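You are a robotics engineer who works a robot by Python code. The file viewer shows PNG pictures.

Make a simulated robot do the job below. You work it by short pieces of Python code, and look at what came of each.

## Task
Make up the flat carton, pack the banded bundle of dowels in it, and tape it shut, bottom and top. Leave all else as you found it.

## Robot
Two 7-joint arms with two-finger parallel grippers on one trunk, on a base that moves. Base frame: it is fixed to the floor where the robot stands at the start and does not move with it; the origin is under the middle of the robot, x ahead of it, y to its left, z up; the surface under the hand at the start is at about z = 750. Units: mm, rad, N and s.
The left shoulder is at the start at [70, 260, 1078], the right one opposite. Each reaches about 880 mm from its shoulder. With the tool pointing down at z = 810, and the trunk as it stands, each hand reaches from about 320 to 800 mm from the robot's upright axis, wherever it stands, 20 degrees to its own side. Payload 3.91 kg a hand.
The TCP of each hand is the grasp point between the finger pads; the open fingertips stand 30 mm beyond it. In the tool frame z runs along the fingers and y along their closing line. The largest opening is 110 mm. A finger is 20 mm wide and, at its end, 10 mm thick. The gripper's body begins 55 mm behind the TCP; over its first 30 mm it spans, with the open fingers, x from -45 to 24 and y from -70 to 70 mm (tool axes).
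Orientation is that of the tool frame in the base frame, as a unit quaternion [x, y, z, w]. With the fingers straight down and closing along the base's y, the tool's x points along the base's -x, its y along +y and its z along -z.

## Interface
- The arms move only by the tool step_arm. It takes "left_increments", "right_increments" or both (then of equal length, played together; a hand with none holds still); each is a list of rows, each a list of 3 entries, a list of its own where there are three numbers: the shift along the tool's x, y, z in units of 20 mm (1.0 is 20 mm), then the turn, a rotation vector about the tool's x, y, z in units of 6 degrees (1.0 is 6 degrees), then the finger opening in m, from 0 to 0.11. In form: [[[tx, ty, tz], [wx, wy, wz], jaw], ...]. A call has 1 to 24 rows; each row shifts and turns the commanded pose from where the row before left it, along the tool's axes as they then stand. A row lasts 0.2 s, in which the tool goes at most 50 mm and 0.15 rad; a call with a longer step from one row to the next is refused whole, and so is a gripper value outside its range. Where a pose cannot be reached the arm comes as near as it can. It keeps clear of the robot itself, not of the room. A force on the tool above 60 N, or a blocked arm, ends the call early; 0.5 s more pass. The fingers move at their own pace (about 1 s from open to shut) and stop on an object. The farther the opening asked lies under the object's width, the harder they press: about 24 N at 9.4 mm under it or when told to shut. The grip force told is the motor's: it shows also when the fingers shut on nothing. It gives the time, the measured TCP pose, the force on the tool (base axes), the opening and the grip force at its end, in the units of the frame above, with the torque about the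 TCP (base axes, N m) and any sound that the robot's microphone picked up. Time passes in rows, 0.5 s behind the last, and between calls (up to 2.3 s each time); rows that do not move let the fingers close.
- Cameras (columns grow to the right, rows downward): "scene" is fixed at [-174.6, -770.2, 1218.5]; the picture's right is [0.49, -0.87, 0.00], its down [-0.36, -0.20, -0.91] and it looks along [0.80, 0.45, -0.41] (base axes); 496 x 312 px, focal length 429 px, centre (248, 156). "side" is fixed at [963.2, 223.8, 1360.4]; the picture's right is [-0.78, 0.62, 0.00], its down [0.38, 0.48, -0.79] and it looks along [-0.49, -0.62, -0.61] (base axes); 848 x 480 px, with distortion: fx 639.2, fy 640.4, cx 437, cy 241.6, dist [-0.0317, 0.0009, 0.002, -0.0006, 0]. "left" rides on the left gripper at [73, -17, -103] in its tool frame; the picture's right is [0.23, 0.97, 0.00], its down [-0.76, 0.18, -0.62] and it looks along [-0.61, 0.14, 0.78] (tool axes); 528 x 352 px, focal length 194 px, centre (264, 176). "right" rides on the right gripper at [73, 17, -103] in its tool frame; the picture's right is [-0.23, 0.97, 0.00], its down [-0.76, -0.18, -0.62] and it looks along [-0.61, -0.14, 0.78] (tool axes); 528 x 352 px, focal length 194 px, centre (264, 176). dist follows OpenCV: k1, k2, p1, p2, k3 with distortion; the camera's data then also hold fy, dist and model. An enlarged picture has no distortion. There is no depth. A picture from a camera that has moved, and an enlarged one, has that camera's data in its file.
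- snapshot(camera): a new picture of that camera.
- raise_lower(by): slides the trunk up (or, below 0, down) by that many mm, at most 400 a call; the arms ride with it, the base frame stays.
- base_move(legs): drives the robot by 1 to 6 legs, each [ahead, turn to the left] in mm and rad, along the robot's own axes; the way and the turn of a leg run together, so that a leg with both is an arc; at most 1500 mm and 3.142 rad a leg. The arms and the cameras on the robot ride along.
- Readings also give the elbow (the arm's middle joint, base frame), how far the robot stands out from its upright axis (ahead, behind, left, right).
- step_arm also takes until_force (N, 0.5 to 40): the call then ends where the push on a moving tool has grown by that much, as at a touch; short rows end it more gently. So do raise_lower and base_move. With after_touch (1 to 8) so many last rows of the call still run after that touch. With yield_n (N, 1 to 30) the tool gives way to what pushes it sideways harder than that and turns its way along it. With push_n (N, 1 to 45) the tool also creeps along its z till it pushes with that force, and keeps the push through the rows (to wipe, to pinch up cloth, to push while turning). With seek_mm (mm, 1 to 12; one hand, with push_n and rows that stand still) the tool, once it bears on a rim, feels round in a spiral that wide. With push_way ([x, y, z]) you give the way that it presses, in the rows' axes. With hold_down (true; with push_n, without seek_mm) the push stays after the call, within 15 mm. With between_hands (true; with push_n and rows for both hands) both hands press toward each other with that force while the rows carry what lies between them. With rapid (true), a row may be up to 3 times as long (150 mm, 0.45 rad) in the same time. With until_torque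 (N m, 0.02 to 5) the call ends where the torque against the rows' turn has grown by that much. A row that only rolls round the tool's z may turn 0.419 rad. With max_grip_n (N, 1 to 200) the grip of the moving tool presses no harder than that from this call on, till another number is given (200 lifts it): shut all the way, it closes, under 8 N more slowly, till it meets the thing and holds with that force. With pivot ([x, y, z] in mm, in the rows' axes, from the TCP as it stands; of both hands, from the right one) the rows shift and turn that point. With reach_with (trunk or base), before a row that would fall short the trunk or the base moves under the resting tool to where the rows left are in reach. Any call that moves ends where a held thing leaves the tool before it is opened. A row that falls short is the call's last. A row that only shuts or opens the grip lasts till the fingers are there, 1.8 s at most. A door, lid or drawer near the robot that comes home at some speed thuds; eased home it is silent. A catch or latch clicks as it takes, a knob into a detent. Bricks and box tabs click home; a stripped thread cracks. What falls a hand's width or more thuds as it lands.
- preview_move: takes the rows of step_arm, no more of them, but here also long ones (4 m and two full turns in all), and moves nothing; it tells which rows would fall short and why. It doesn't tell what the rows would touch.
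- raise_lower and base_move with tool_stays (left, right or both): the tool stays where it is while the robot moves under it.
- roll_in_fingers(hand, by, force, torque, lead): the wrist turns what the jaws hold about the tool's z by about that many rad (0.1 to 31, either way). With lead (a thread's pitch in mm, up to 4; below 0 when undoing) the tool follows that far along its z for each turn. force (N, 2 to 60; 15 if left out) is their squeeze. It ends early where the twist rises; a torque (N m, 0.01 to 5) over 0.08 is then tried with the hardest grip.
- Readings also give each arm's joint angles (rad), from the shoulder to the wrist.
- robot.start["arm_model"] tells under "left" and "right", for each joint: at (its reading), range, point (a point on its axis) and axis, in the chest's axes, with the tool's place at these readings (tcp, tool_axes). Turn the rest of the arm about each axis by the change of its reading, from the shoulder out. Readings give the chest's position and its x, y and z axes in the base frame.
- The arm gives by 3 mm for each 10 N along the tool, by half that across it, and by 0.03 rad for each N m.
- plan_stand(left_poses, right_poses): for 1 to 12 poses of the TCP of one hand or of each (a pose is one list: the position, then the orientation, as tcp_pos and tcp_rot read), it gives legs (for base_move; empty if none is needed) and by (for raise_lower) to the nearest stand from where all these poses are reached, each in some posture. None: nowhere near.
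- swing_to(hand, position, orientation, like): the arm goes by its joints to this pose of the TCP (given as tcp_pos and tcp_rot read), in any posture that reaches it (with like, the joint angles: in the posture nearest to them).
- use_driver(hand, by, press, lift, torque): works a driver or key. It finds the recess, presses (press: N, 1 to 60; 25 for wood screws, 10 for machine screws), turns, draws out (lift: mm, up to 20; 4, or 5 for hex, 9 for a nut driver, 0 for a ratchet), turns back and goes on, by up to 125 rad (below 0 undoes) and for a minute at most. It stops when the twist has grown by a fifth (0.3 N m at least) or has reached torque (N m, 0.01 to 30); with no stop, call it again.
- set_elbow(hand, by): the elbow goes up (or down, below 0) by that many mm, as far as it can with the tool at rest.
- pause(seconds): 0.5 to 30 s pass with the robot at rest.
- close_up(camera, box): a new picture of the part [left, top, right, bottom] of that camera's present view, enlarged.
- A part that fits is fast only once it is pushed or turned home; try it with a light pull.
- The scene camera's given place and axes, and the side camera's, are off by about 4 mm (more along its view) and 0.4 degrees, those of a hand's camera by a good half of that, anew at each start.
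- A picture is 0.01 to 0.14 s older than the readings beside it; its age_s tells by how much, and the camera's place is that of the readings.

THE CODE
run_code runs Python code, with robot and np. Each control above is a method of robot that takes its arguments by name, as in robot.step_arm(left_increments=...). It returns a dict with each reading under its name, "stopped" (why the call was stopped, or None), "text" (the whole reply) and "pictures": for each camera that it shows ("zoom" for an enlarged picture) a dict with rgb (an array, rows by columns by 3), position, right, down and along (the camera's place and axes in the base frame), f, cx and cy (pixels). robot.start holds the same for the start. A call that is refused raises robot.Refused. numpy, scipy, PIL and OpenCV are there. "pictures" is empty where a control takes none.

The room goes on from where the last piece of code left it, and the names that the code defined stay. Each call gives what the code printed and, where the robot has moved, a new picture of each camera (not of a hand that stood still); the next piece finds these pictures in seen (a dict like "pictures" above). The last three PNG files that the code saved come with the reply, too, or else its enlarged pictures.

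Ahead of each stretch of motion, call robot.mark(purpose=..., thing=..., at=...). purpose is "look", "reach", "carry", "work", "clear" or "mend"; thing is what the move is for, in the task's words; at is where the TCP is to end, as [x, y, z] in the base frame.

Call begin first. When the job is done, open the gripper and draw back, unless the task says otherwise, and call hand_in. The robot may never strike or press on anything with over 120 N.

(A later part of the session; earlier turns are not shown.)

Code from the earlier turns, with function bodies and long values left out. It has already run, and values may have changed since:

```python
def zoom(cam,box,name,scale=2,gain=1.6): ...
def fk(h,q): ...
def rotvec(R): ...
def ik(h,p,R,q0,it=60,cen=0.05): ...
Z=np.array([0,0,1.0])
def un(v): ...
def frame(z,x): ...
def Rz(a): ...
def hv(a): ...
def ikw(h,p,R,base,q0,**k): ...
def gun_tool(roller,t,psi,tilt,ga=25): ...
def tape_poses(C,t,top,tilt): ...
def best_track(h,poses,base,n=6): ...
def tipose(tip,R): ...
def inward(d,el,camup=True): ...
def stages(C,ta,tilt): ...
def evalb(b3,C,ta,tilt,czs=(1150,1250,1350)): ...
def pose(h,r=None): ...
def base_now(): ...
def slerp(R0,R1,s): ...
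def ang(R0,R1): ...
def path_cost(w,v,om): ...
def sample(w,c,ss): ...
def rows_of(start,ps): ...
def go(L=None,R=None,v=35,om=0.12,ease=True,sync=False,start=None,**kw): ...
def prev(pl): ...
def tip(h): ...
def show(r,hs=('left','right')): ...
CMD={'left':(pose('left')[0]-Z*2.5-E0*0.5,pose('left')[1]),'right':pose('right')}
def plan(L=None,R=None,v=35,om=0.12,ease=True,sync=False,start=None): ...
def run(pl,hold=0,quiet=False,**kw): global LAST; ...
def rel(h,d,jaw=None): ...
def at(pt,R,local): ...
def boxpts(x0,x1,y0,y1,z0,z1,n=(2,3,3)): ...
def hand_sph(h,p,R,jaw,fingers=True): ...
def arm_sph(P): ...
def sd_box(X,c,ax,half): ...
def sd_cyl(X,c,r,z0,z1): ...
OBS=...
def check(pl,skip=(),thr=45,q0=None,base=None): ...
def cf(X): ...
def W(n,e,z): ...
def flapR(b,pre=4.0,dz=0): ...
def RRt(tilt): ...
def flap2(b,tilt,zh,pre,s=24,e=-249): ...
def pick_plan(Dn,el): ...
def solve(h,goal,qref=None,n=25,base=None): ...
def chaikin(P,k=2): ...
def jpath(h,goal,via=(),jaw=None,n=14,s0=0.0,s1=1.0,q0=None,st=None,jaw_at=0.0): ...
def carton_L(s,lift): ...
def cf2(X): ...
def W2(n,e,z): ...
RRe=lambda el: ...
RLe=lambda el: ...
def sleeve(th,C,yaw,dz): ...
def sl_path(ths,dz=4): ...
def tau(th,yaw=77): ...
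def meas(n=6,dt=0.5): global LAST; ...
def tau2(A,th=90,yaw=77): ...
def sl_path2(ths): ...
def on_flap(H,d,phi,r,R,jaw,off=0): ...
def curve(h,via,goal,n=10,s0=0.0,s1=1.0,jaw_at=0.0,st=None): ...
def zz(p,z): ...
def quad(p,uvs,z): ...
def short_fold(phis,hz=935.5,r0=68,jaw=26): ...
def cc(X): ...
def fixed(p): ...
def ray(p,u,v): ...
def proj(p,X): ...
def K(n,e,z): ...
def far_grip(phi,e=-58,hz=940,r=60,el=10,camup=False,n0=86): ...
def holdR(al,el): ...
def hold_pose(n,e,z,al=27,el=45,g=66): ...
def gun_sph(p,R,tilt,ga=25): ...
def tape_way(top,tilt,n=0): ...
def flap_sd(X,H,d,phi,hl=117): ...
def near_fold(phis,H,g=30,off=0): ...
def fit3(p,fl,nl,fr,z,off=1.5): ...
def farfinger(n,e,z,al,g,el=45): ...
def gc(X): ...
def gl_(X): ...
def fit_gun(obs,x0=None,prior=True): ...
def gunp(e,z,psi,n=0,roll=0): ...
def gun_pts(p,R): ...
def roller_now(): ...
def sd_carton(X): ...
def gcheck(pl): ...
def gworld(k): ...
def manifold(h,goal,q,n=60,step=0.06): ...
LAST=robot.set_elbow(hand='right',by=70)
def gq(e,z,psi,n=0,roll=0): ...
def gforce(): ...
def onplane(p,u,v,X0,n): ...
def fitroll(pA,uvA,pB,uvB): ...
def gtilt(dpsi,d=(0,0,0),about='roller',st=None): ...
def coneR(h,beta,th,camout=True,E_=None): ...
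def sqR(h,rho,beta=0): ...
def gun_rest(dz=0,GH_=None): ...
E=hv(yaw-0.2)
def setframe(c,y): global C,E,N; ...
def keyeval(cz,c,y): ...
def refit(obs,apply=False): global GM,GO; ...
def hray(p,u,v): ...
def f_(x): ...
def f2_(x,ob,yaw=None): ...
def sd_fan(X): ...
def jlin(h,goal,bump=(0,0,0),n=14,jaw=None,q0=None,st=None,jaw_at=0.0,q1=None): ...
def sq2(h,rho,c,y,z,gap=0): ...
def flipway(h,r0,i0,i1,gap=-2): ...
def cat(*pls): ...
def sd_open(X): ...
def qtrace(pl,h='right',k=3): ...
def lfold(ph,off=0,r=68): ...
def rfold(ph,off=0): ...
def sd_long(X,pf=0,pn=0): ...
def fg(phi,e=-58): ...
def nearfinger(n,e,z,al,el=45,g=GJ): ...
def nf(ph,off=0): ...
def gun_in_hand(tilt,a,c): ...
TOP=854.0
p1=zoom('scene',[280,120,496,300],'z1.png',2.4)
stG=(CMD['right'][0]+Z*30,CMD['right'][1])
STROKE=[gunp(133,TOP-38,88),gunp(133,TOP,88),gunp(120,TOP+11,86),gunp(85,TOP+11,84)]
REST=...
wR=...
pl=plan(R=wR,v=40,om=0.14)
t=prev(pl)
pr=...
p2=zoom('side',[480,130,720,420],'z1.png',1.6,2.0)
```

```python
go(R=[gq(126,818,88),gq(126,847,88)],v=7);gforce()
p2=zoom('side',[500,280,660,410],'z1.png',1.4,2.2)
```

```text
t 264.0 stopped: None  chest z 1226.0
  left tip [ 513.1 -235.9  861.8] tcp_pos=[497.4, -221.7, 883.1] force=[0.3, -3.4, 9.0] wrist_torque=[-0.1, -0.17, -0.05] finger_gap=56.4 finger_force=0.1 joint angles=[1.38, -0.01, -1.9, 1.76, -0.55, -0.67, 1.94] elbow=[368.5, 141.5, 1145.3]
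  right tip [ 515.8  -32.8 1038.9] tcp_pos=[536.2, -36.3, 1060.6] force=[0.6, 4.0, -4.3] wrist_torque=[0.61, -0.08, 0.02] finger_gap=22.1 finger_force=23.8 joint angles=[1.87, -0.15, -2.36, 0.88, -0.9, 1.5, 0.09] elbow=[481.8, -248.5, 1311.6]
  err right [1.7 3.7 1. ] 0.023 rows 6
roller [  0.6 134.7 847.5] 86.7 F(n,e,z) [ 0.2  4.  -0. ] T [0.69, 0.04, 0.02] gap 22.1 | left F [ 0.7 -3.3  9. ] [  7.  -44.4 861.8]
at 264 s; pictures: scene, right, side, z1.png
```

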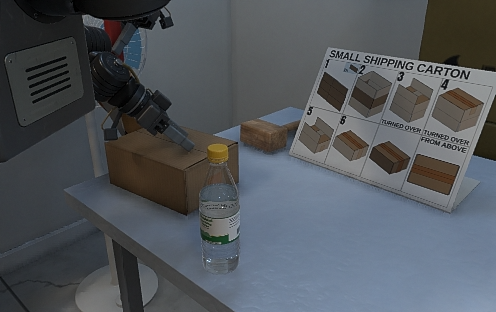

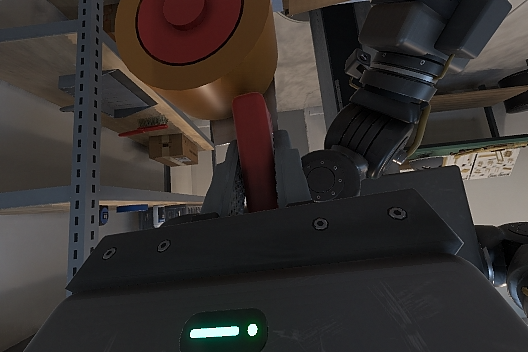

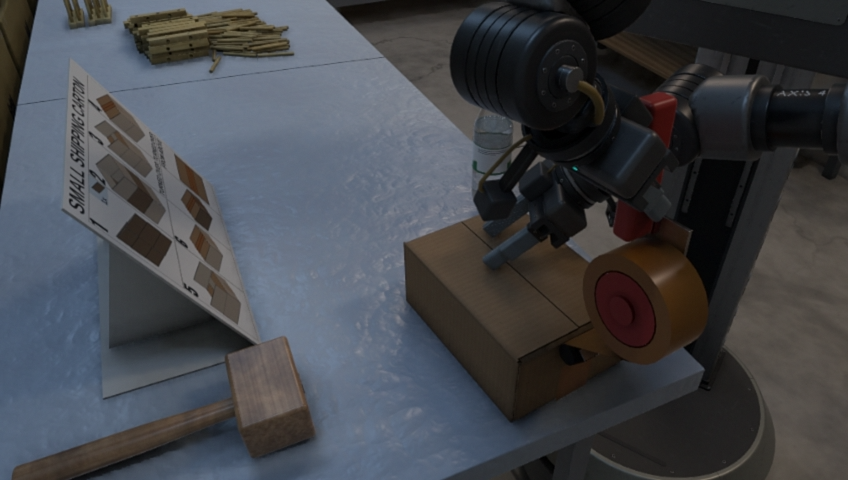

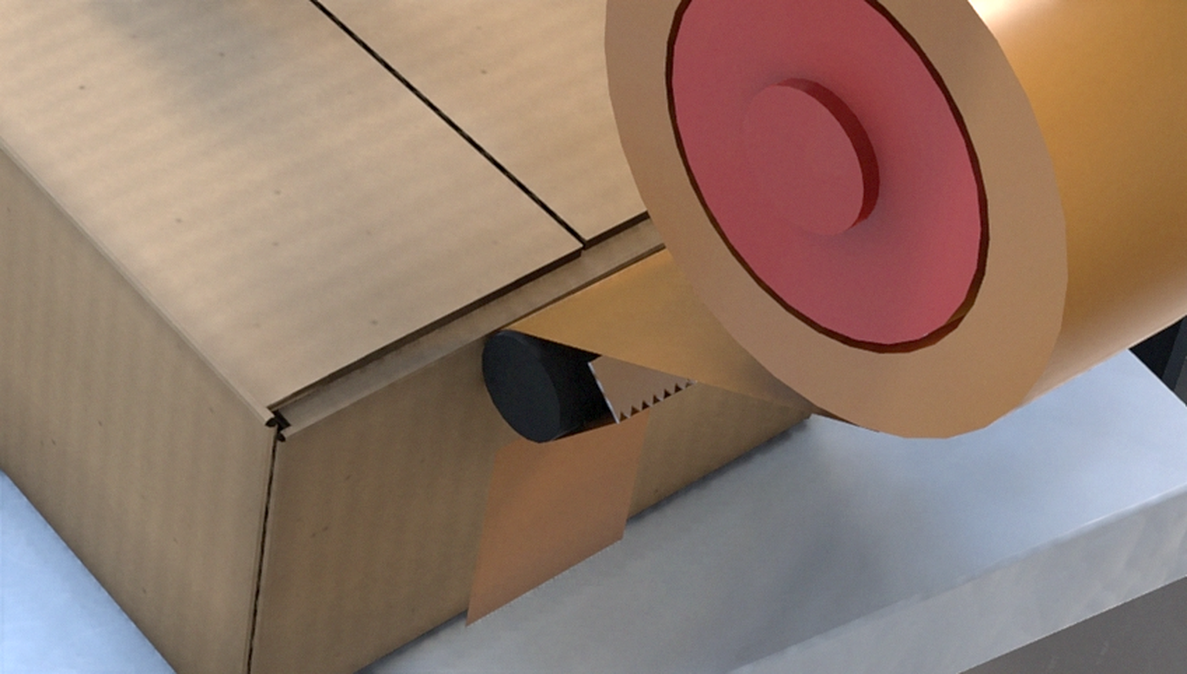

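```python
print([cc(onplane(p2,u,v,K(0,123,0),E)) for u,v in ((497,450),(468,625),(648,418))])
p3=zoom('side',[545,330,625,390],'z1.png',1.4,2.8)
pc=zoom('scene',[95,90,150,150],'z2.png',2.2,2.2)
r=robot.pause(seconds=0.5);print({k:r[k] for k in r if 'force' in k or 'torque' in k})
for k in ('hub','roller','roller0','btip'):print(k,cc(gworld(k)),proj(p3,gworld(k)))
```

```text
[array([ 22.8, 123. , 807.2]), array([ 22.1, 123. , 747. ]), array([-24.9, 123. , 789.1])]
{'left_force': [1.0, -2.8, 8.4], 'left_mean force': [0.58, -2.88, 8.5], 'left_wrist_torque': [-0.1, -0.15, 0.0], 'left_finger_force': 0.1, 'right_force': [0.6, 3.5, -4.2], 'right_mean force': [-0.03, 3.69, -4.46], 'right_wrist_torque': [0.66, -0.07, 0.04], 'right_finger_force': 24.3}
hub [ 28.5 188.9 955.6] [1029.1 -255. ]
roller [ 27.5 134.7 847.5] [425.1 231.2]
roller0 [-24.9 134.6 847.5] [826.   21.8]
btip [ 26.5 160.  860. ] [633.6 307.1]
at 265 s; pictures: scene, side, z1.png, z2.png
```

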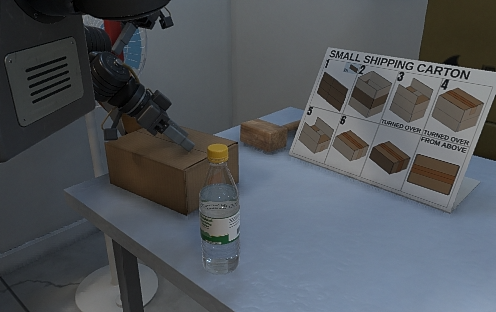

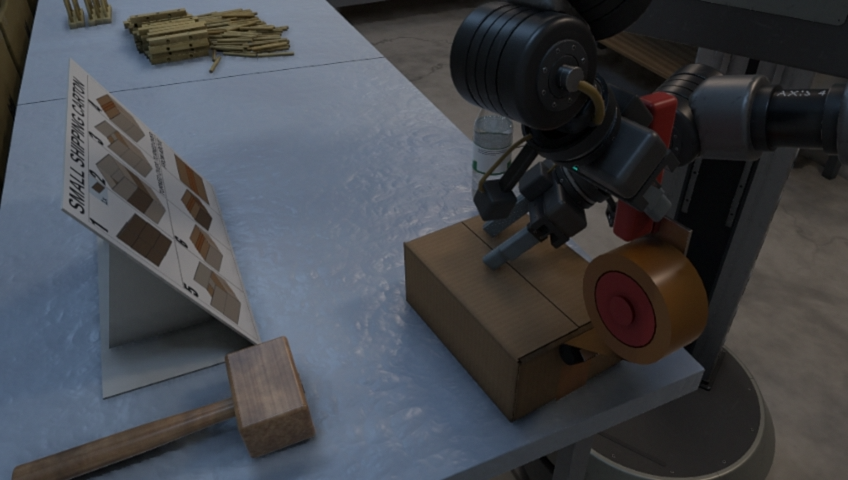

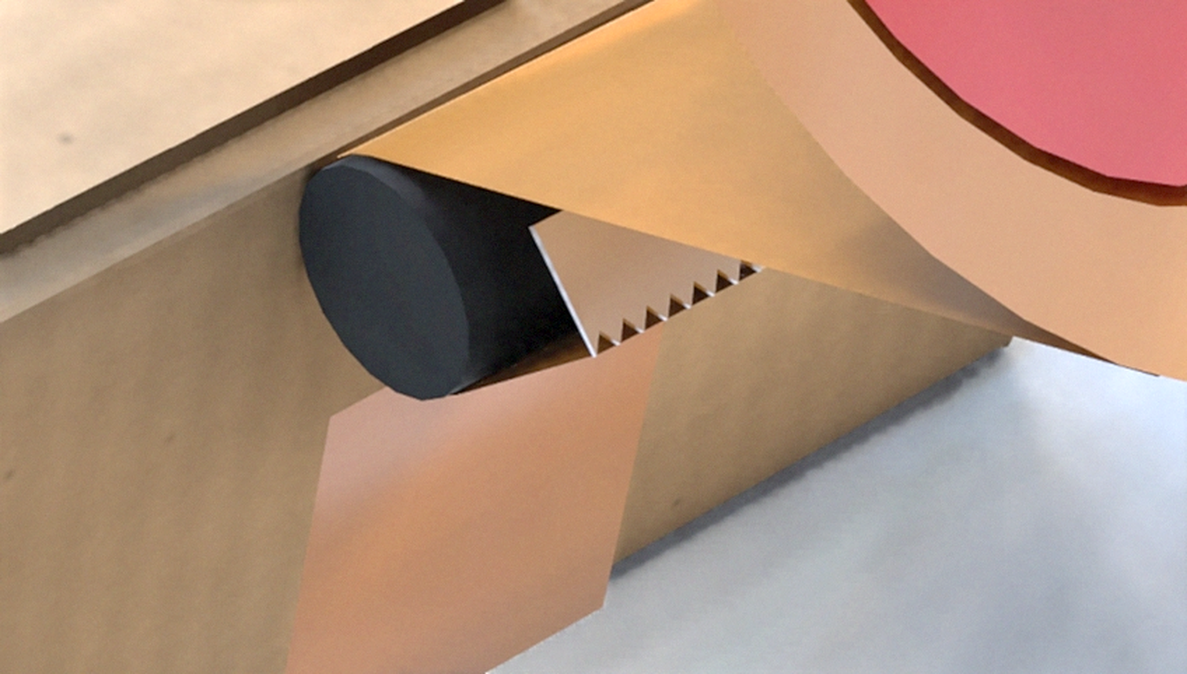

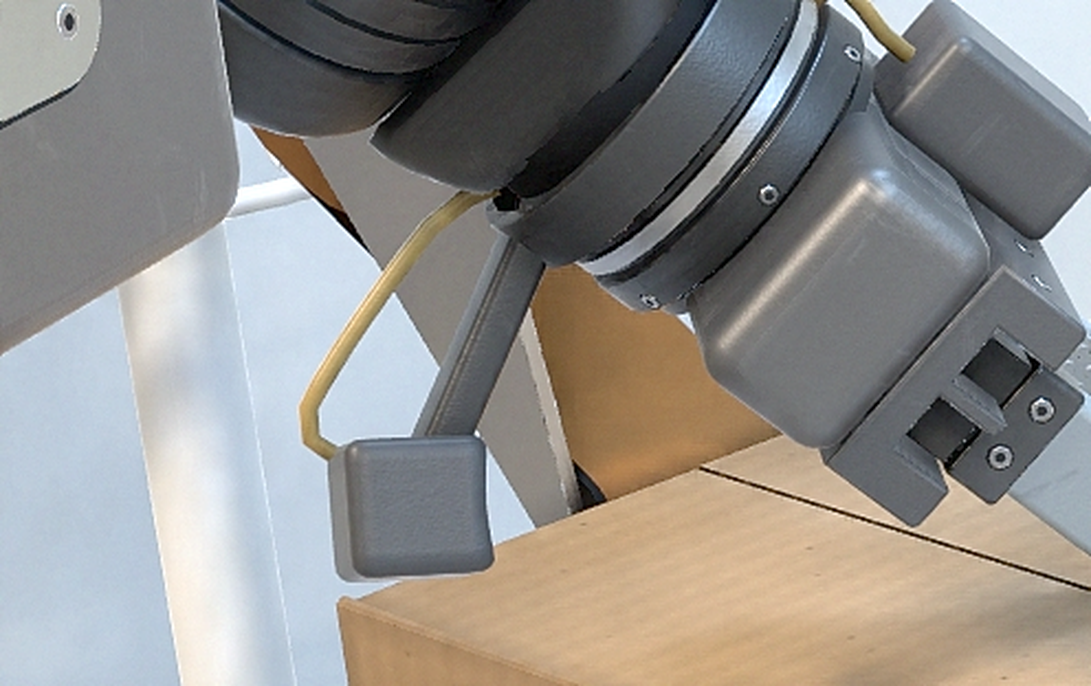

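```python
robot.mark(purpose='mend',thing='tape end onto the first end wall',at=gq(122.5,817,88)[0].tolist())
go(R=[gq(131,842,88,n=-1),gq(131,818,88,n=-1),gq(122.5,818,88,n=-1)],v=7,hold=2);gforce()
p3=zoom('side',[535,335,625,405],'z1.png',1.4,2.8)
```

```text
t 266.4 stopped: None {'heard': 'rip'} chest z 1226.0
  left tip [ 513.  -236.   861.8] tcp_pos=[497.4, -221.7, 883.1] force=[0.5, -3.5, 8.5] mean force=[0.48, -3.65, 8.36] wrist_torque=[-0.09, -0.13, -0.06] finger_gap=56.4 finger_force=0.0 joint angles=[1.38, -0.01, -1.9, 1.76, -0.55, -0.67, 1.94] elbow=[368.5, 141.5, 1145.3]
  right tip [ 512.6  -36.5 1009.2] tcp_pos=[533.0, -40.2, 1030.9] force=[1.2, 5.6, -3.8] mean force=[0.39, 5.09, -3.7] wrist_torque=[0.97, -0.1, 0.03] finger_gap=22.0 finger_force=24.0 joint angles=[1.83, -0.13, -2.32, 0.9, -0.9, 1.43, 0.08] elbow=[489.9, -255.4, 1297.0]
  err right [-0.1  3.1  0.3] 0.034 rows 9
roller [ -2.3 132.8 817.6] 86.1 F(n,e,z) [-0.2  5.1  0.5] T [1.05, 0.06, 0.03] gap 22.0 | left F [ 0.9 -3.6  8.4] [  7.  -44.5 861.8]
at 266 s; pictures: scene, right, side, z1.png
```

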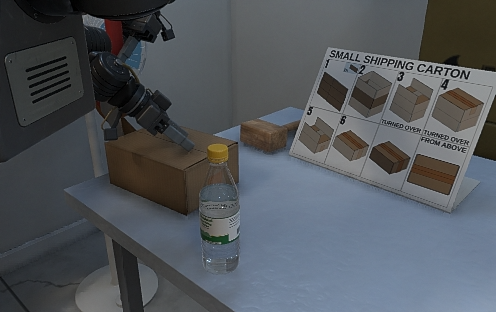

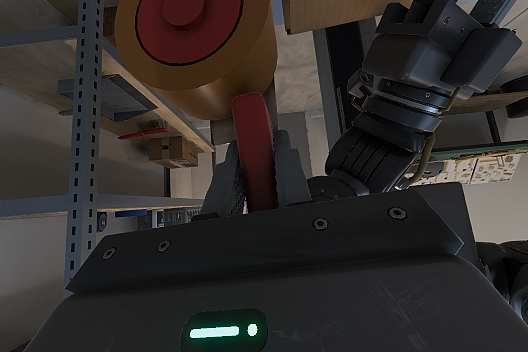

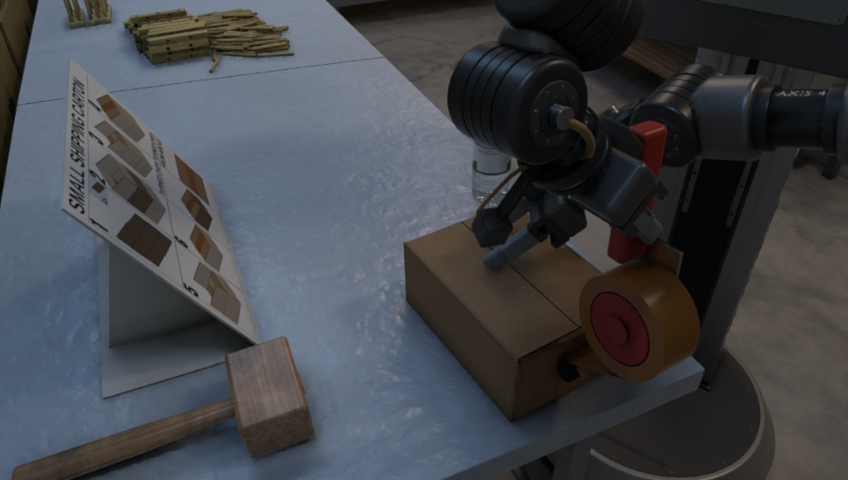

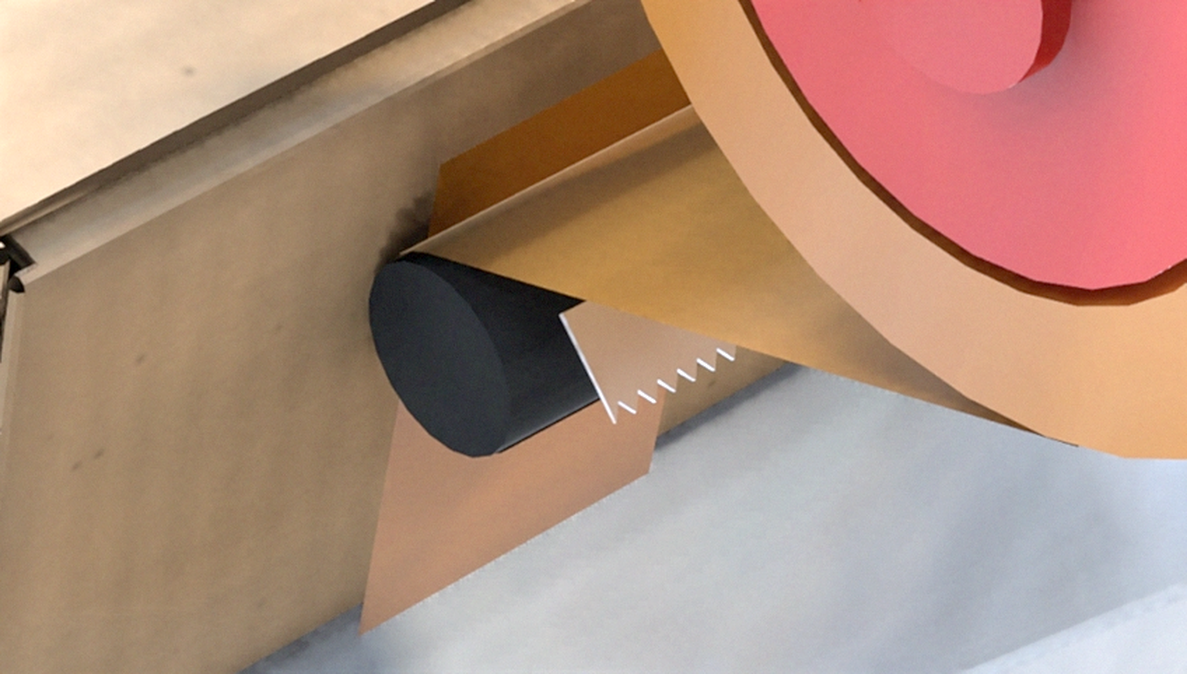

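```python
print([cc(onplane(p3,u,v,K(0,123.5,0),E)) for u,v in ((441,165),(658,50),(432,230),(398,402),(360,634))])
```

```text
[array([ 23.5, 123.5, 832.5]), array([ -9.8, 123.5, 832.9]), array([ 23.1, 123.5, 821.2]), array([ 23.6, 123.5, 791.4]), array([ 23.1, 123.5, 747.8])]
at 266 s; pictures: none, as the robot has not moved
```

```python
robot.mark(purpose='work',thing='tape up the first end wall and over the top seam',at=gq(85,TOP+9,84)[0].tolist())
go(R=[gq(122.5,850,88,n=-1)],v=7);gforce()
p3=zoom('side',[535,320,635,405],'z1.png',1.4,2.8)
```

```text
t 268.1 stopped: None {'heard': 'rip'} chest z 1225.3
  left tip [ 513.  -236.   861.8] tcp_pos=[497.4, -221.7, 883.1] force=[0.3, -3.5, 9.5] wrist_torque=[-0.11, -0.15, -0.05] finger_gap=56.4 finger_force=0.0 joint angles=[1.38, -0.01, -1.9, 1.76, -0.55, -0.67, 1.94] elbow=[368.5, 141.5, 1145.3]
  right tip [ 513.4  -35.3 1041.2] tcp_pos=[533.7, -39.0, 1063.0] force=[1.1, 4.3, -4.7] wrist_torque=[0.97, -0.1, 0.0] finger_gap=22.0 finger_force=23.9 joint angles=[1.88, -0.13, -2.32, 0.92, -0.91, 1.47, 0.1] elbow=[485.0, -259.5, 1318.2]
  err right [0.6 4.3 0.4] 0.031 rows 6
roller [ -1.4 133.4 849.7] 86.3 F(n,e,z) [ 0.6  4.4 -0.5] T [1.05, 0.06, 0.0] gap 22.0 | left F [ 0.7 -3.4  9.5] [  7.  -44.5 861.8]
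at 268 s; pictures: scene, right, side, z1.png
```

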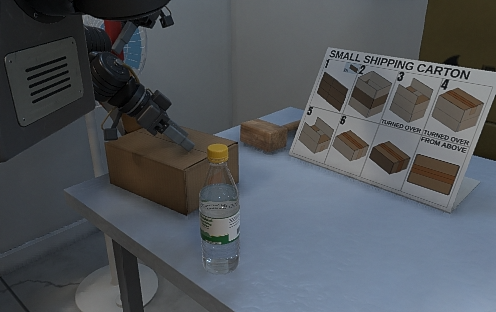

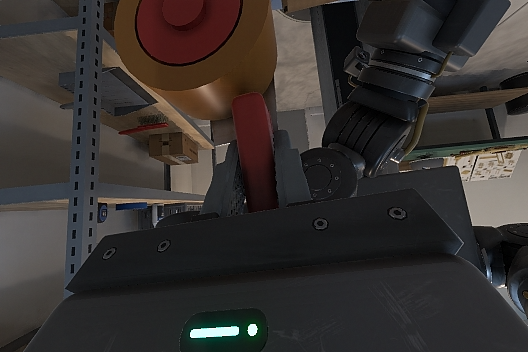

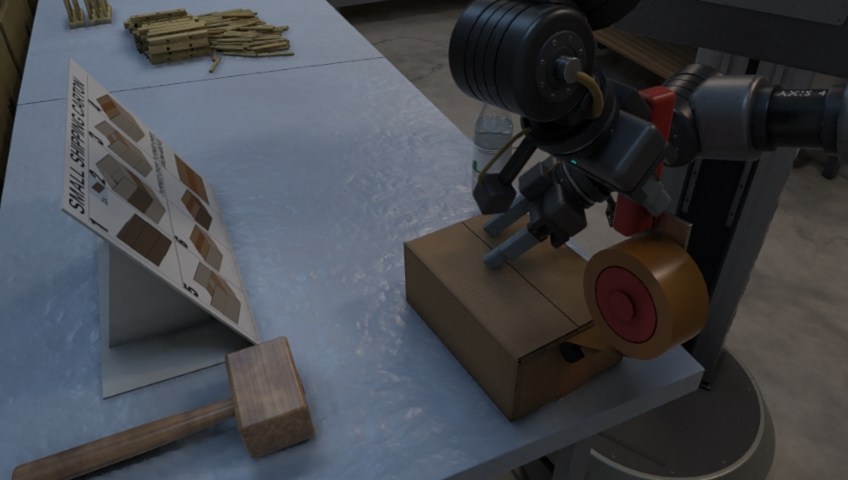

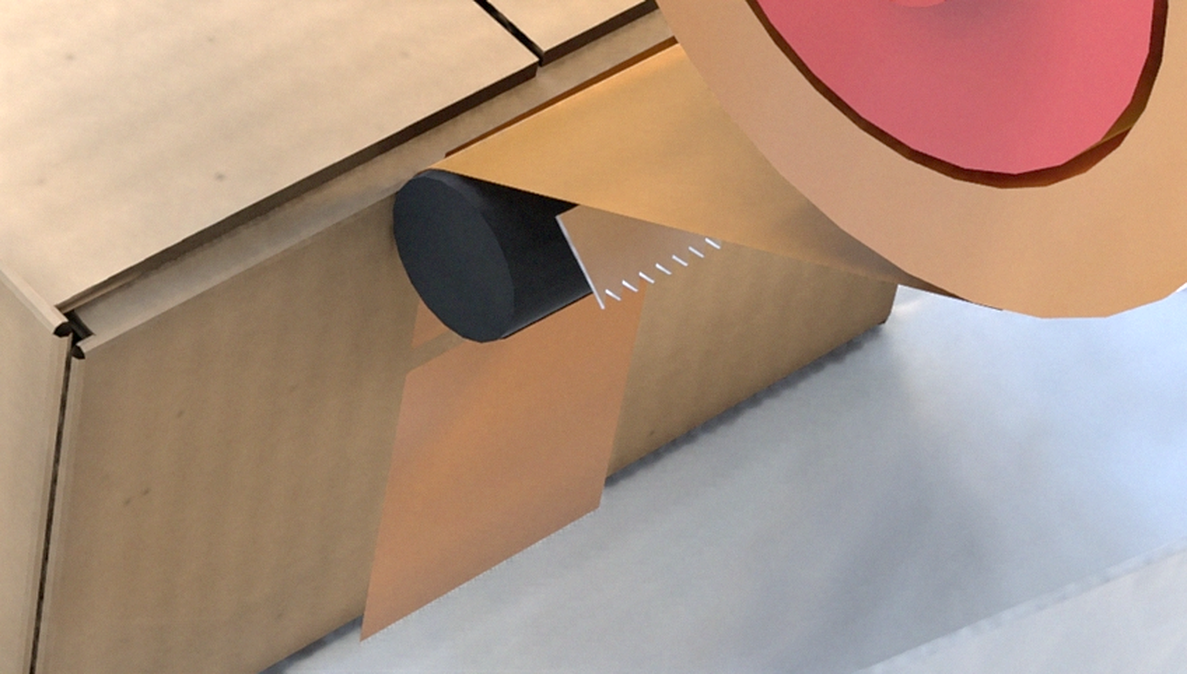

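```python
print([cc(onplane(p3,u,v,K(0,123.5,0),E)) for u,v in ((413,344),(406,374),(447,153))])
pc=zoom('scene',[320,95,440,190],'z1.png',2.6,1.3)
pc2=zoom('scene',[295,40,415,130],'z2.png',2.6,1.3)
pc3=zoom('scene',[385,50,496,135],'z3.png',2.6,1.3)
```

```text
[array([ 23.3, 123.5, 813.8]), array([ 23.6, 123.5, 807.6]), array([ 23.3, 123.5, 852.6])]
at 268 s; pictures: z1.png, z2.png, z3.png
```

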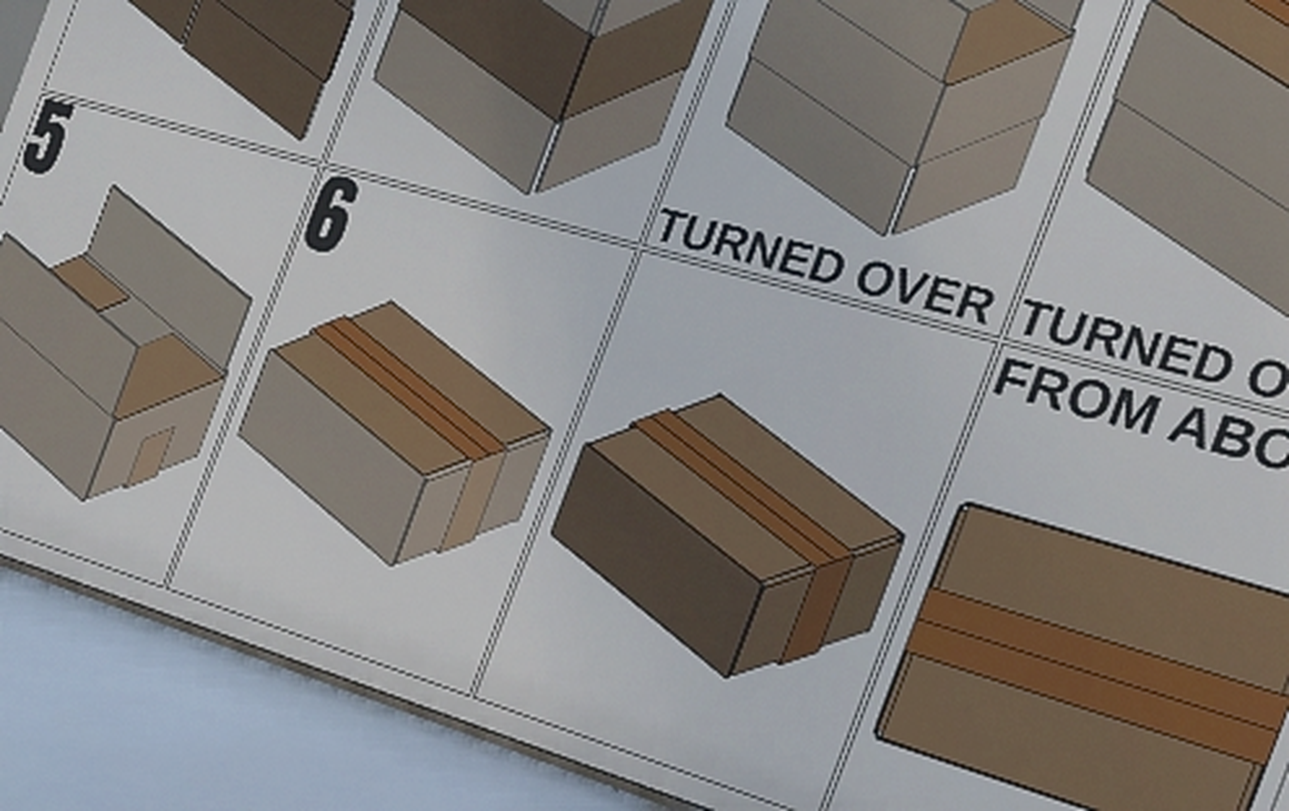

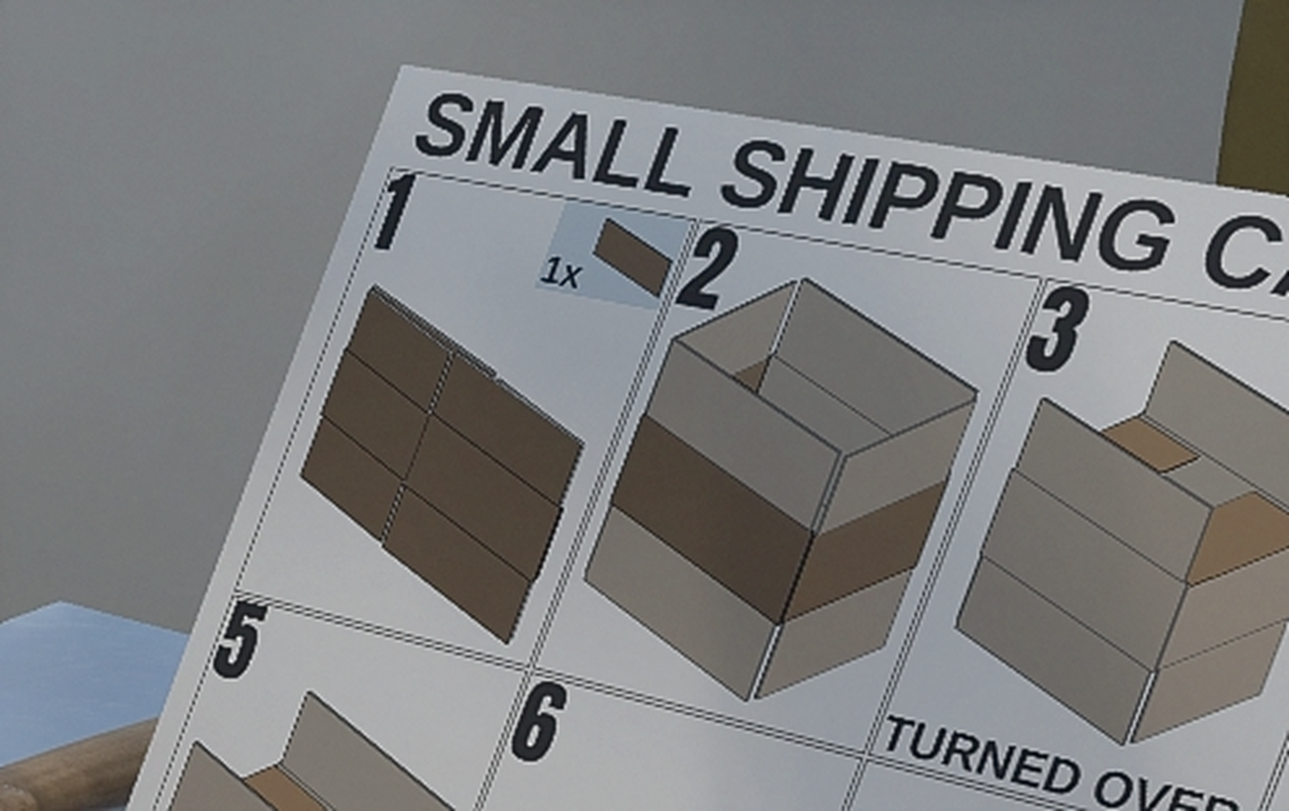

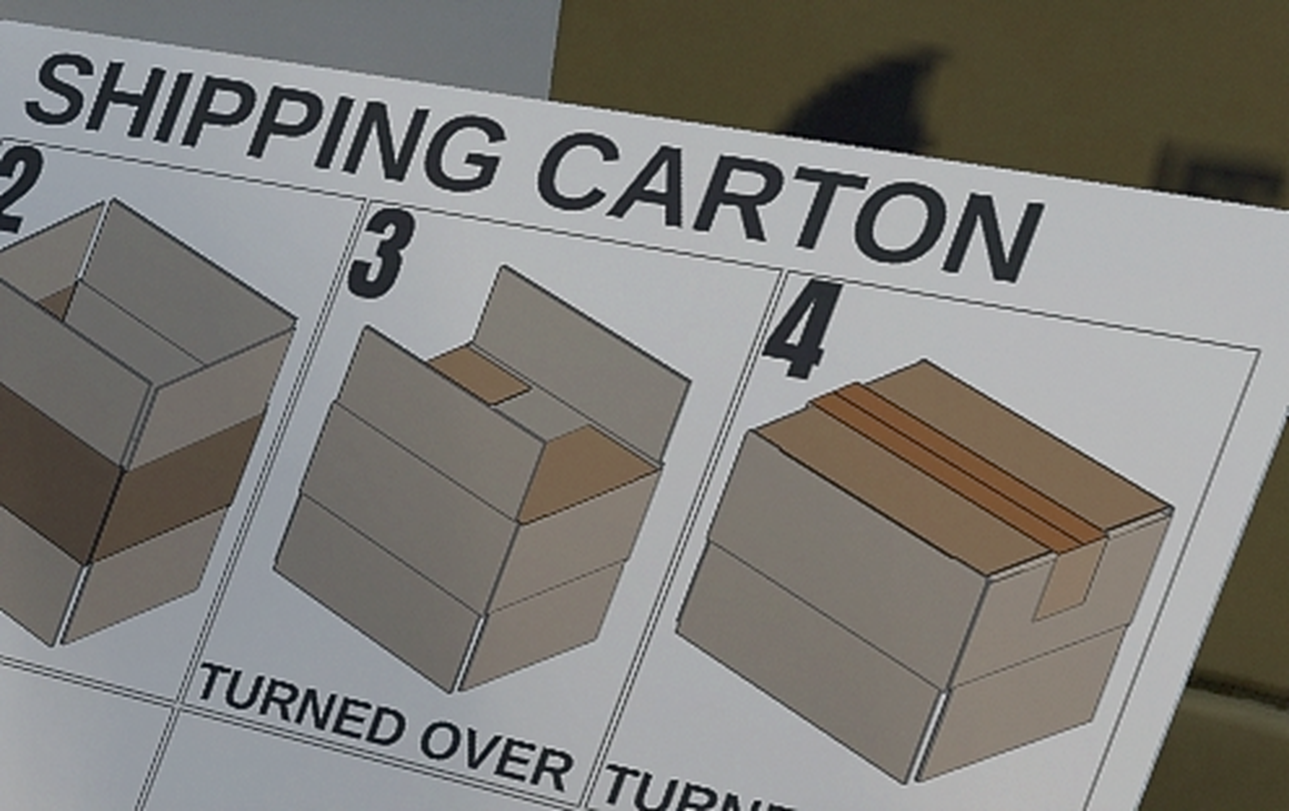

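```python
robot.mark(purpose='mend',thing='lengthen the tape tab on the first end wall',at=gq(122.5,796,88)[0].tolist())
pl=plan(R=[gq(122.3,796,88,n=-1)],v=9);print(prev(pl))
run(pl);gforce()
p3=zoom('side',[535,320,635,415],'z1.png',1.4,2.8)
```

```text
every row is in reach
t 270.0 stopped: None {'heard': 'rip, snap, rip'} chest z 1225.3
  left tip [ 513.  -236.   861.8] tcp_pos=[497.4, -221.7, 883.1] force=[0.7, -3.9, 7.6] wrist_torque=[-0.07, -0.11, -0.03] finger_gap=56.4 finger_force=0.1 joint angles=[1.38, -0.01, -1.9, 1.76, -0.55, -0.67, 1.94] elbow=[368.5, 141.5, 1145.3]
  right tip [513.9 -35.9 987.5] tcp_pos=[534.3, -39.7, 1009.2] force=[0.2, 4.6, -3.6] wrist_torque=[0.91, -0.08, -0.04] finger_gap=22.0 finger_force=23.7 joint angles=[1.78, -0.13, -2.34, 0.89, -0.87, 1.41, 0.09] elbow=[493.6, -252.6, 1285.7]
  err right [1.2 3.8 0.6] 0.033 rows 8
roller [ -1.1 133.3 795.9] 86.1 F(n,e,z) [-0.3  4.6  0.6] T [0.99, 0.07, -0.04] gap 22.0 | left F [ 1.1 -3.8  7.6] [  7.  -44.5 861.8]
at 270 s; pictures: scene, right, side, z1.png
```

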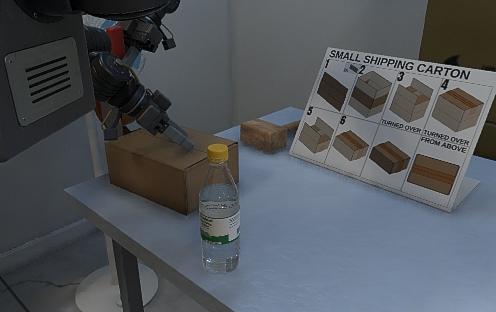

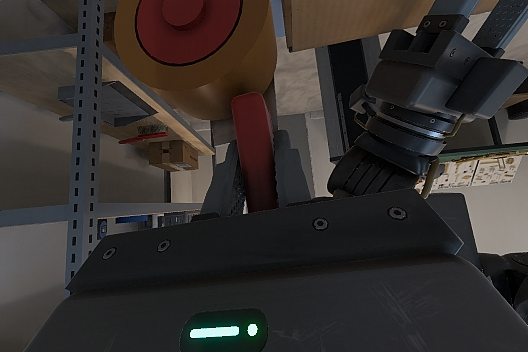

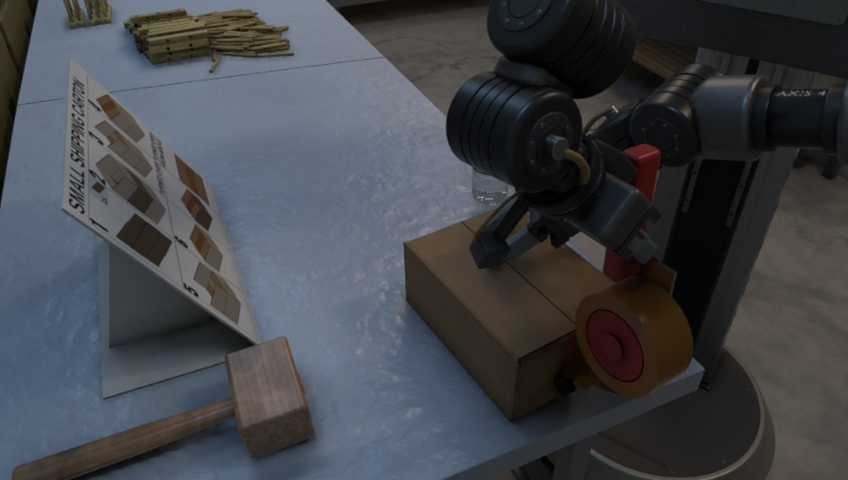

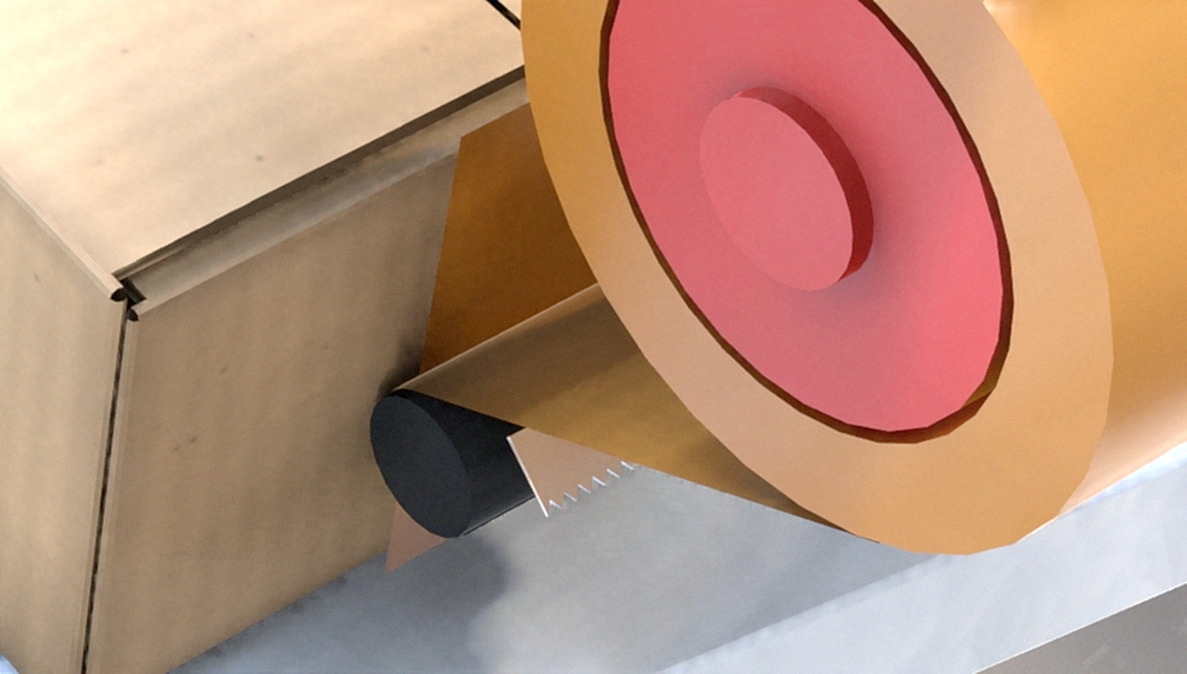

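```python
robot.mark(purpose='work',thing='tape up the first end wall and over the top seam',at=gq(85,TOP+9,84)[0].tolist())
go(R=[gq(122.3,849,88,n=-1)],v=9);gforce()
p3=zoom('side',[535,320,635,415],'z1.png',1.4,2.8)
if 'snap' not in LAST.get('heard',''):
    pl=plan(R=[gq(121.5,856,88,n=-1),gq(118,861.5,87,n=-1),gq(112,863,86,n=-1),gq(85,863,84,n=-1)],v=7,om=0.05);gcheck(pl)
    run(pl);gforce()
    p2=zoom('side',[460,200,680,420],'z2.png',1.6,2.2)
```

```text
t 271.9 stopped: None {'heard': 'snap, rip'} chest z 1225.3
  left tip [ 513.  -236.   861.8] tcp_pos=[497.4, -221.7, 883.1] force=[-0.2, -3.3, 8.3] wrist_torque=[-0.08, -0.12, -0.04] finger_gap=56.4 finger_force=0.0 joint angles=[1.38, -0.01, -1.9, 1.76, -0.55, -0.67, 1.94] elbow=[368.5, 141.5, 1145.3]
  right tip [ 513.   -35.1 1038.7] tcp_pos=[533.3, -38.8, 1060.5] force=[0.0, 4.4, -4.4] wrist_torque=[0.93, -0.16, -0.01] finger_gap=22.0 finger_force=22.9 joint angles=[1.88, -0.12, -2.32, 0.93, -0.89, 1.47, 0.11] elbow=[485.7, -258.6, 1323.2]
  err right [ 0.2  4.7 -1.1] 0.032 rows 8
roller [ -1.7 133.8 847.2] 86.2 F(n,e,z) [-0.5  4.4 -0.2] T [1.02, -0.0, -0.01] gap 22.0 | left F [ 0.2 -3.3  8.3] [  7.  -44.5 861.8]
at 272 s; pictures: scene, right, side, z1.png
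```

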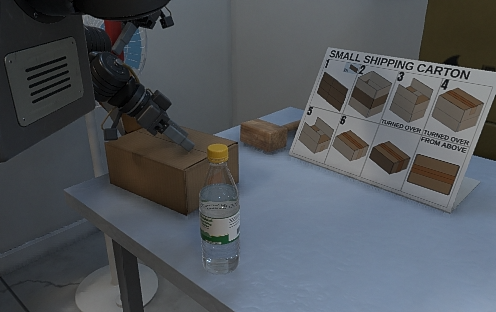

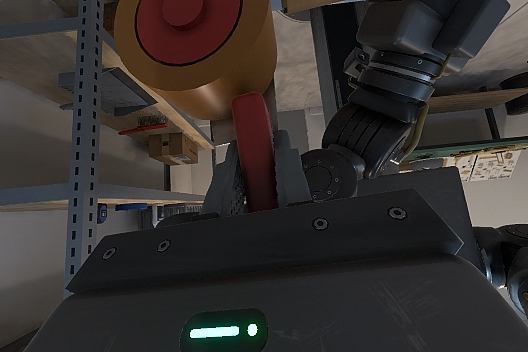

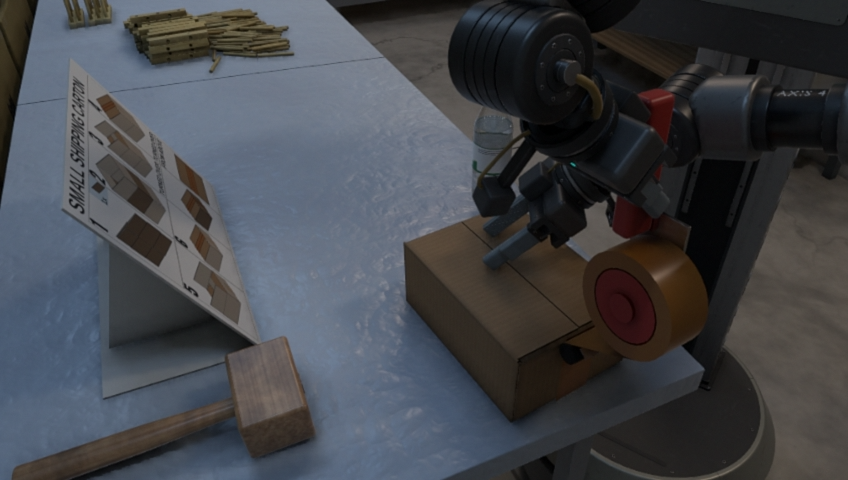

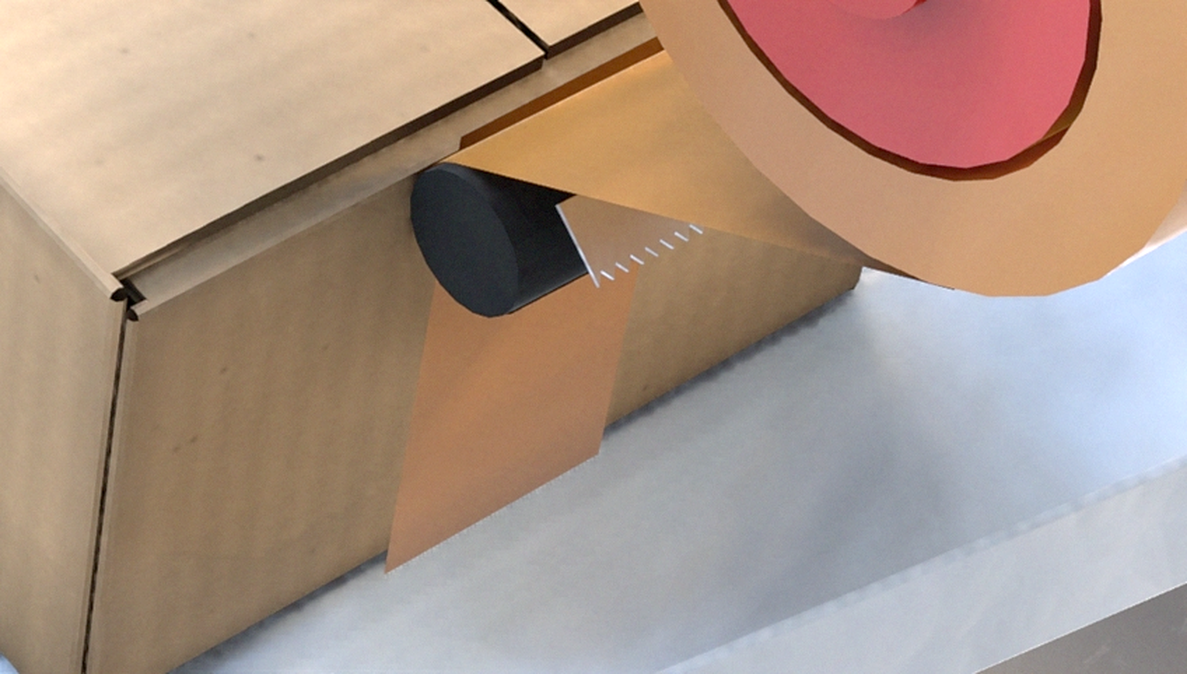

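```python
pl=plan(R=[gq(121.5,856.5,88,n=-1),gq(118,862,87,n=-1),gq(112,863.3,86,n=-1),gq(85,863.3,84,n=-1)],v=7,om=0.05);gcheck(pl);check(pl)
run(pl);gforce()
p2=zoom('side',[460,200,680,420],'z2.png',1.6,2.2);pl_=zoom('left',[200,60,528,280],'z3.png',2.0,2.0)
```

```text
gun clear {'carton': (-9, 0), 'lefthand': (27, 9)}
clear {'arms': (36, 7)} of 10 ikerr {'left': 0, 'right': 0} {'right': [1.94, 0.1, -2.19, 1.22, -0.92, 1.3, 0.13]}
t 274.4 stopped: None {'heard': 'rip, rip'} chest z 1225.4
  left tip [ 513.  -235.9  861.5] tcp_pos=[497.4, -221.7, 882.8] force=[2.1, -1.9, 7.9] wrist_torque=[-0.09, -0.17, -0.07] finger_gap=56.4 finger_force=0.0 joint angles=[1.38, -0.01, -1.9, 1.75, -0.54, -0.67, 1.94] elbow=[370.5, 139.7, 1144.1]
  right tip [ 507.5  -89.3 1058.5] tcp_pos=[527.8, -94.0, 1080.1] force=[0.9, 1.4, 6.1] wrist_torque=[0.03, 0.02, 0.03] finger_gap=21.9 finger_force=23.7 joint angles=[1.94, 0.08, -2.18, 1.18, -0.97, 1.31, 0.08] elbow=[507.9, -331.1, 1343.7]
  err right [0.5 1.4 2.9] 0.009 rows 10
roller [ -2.5  86.6 866.2] 84.0 F(n,e,z) [ 0.7  1.5 10.3] T [0.12, 0.08, 0.03] gap 21.9 | left F [ 2.3 -1.7  7.9] [  7.  -44.4 861.5]
at 274 s; pictures: scene, right, side, z2.png, z3.png
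```

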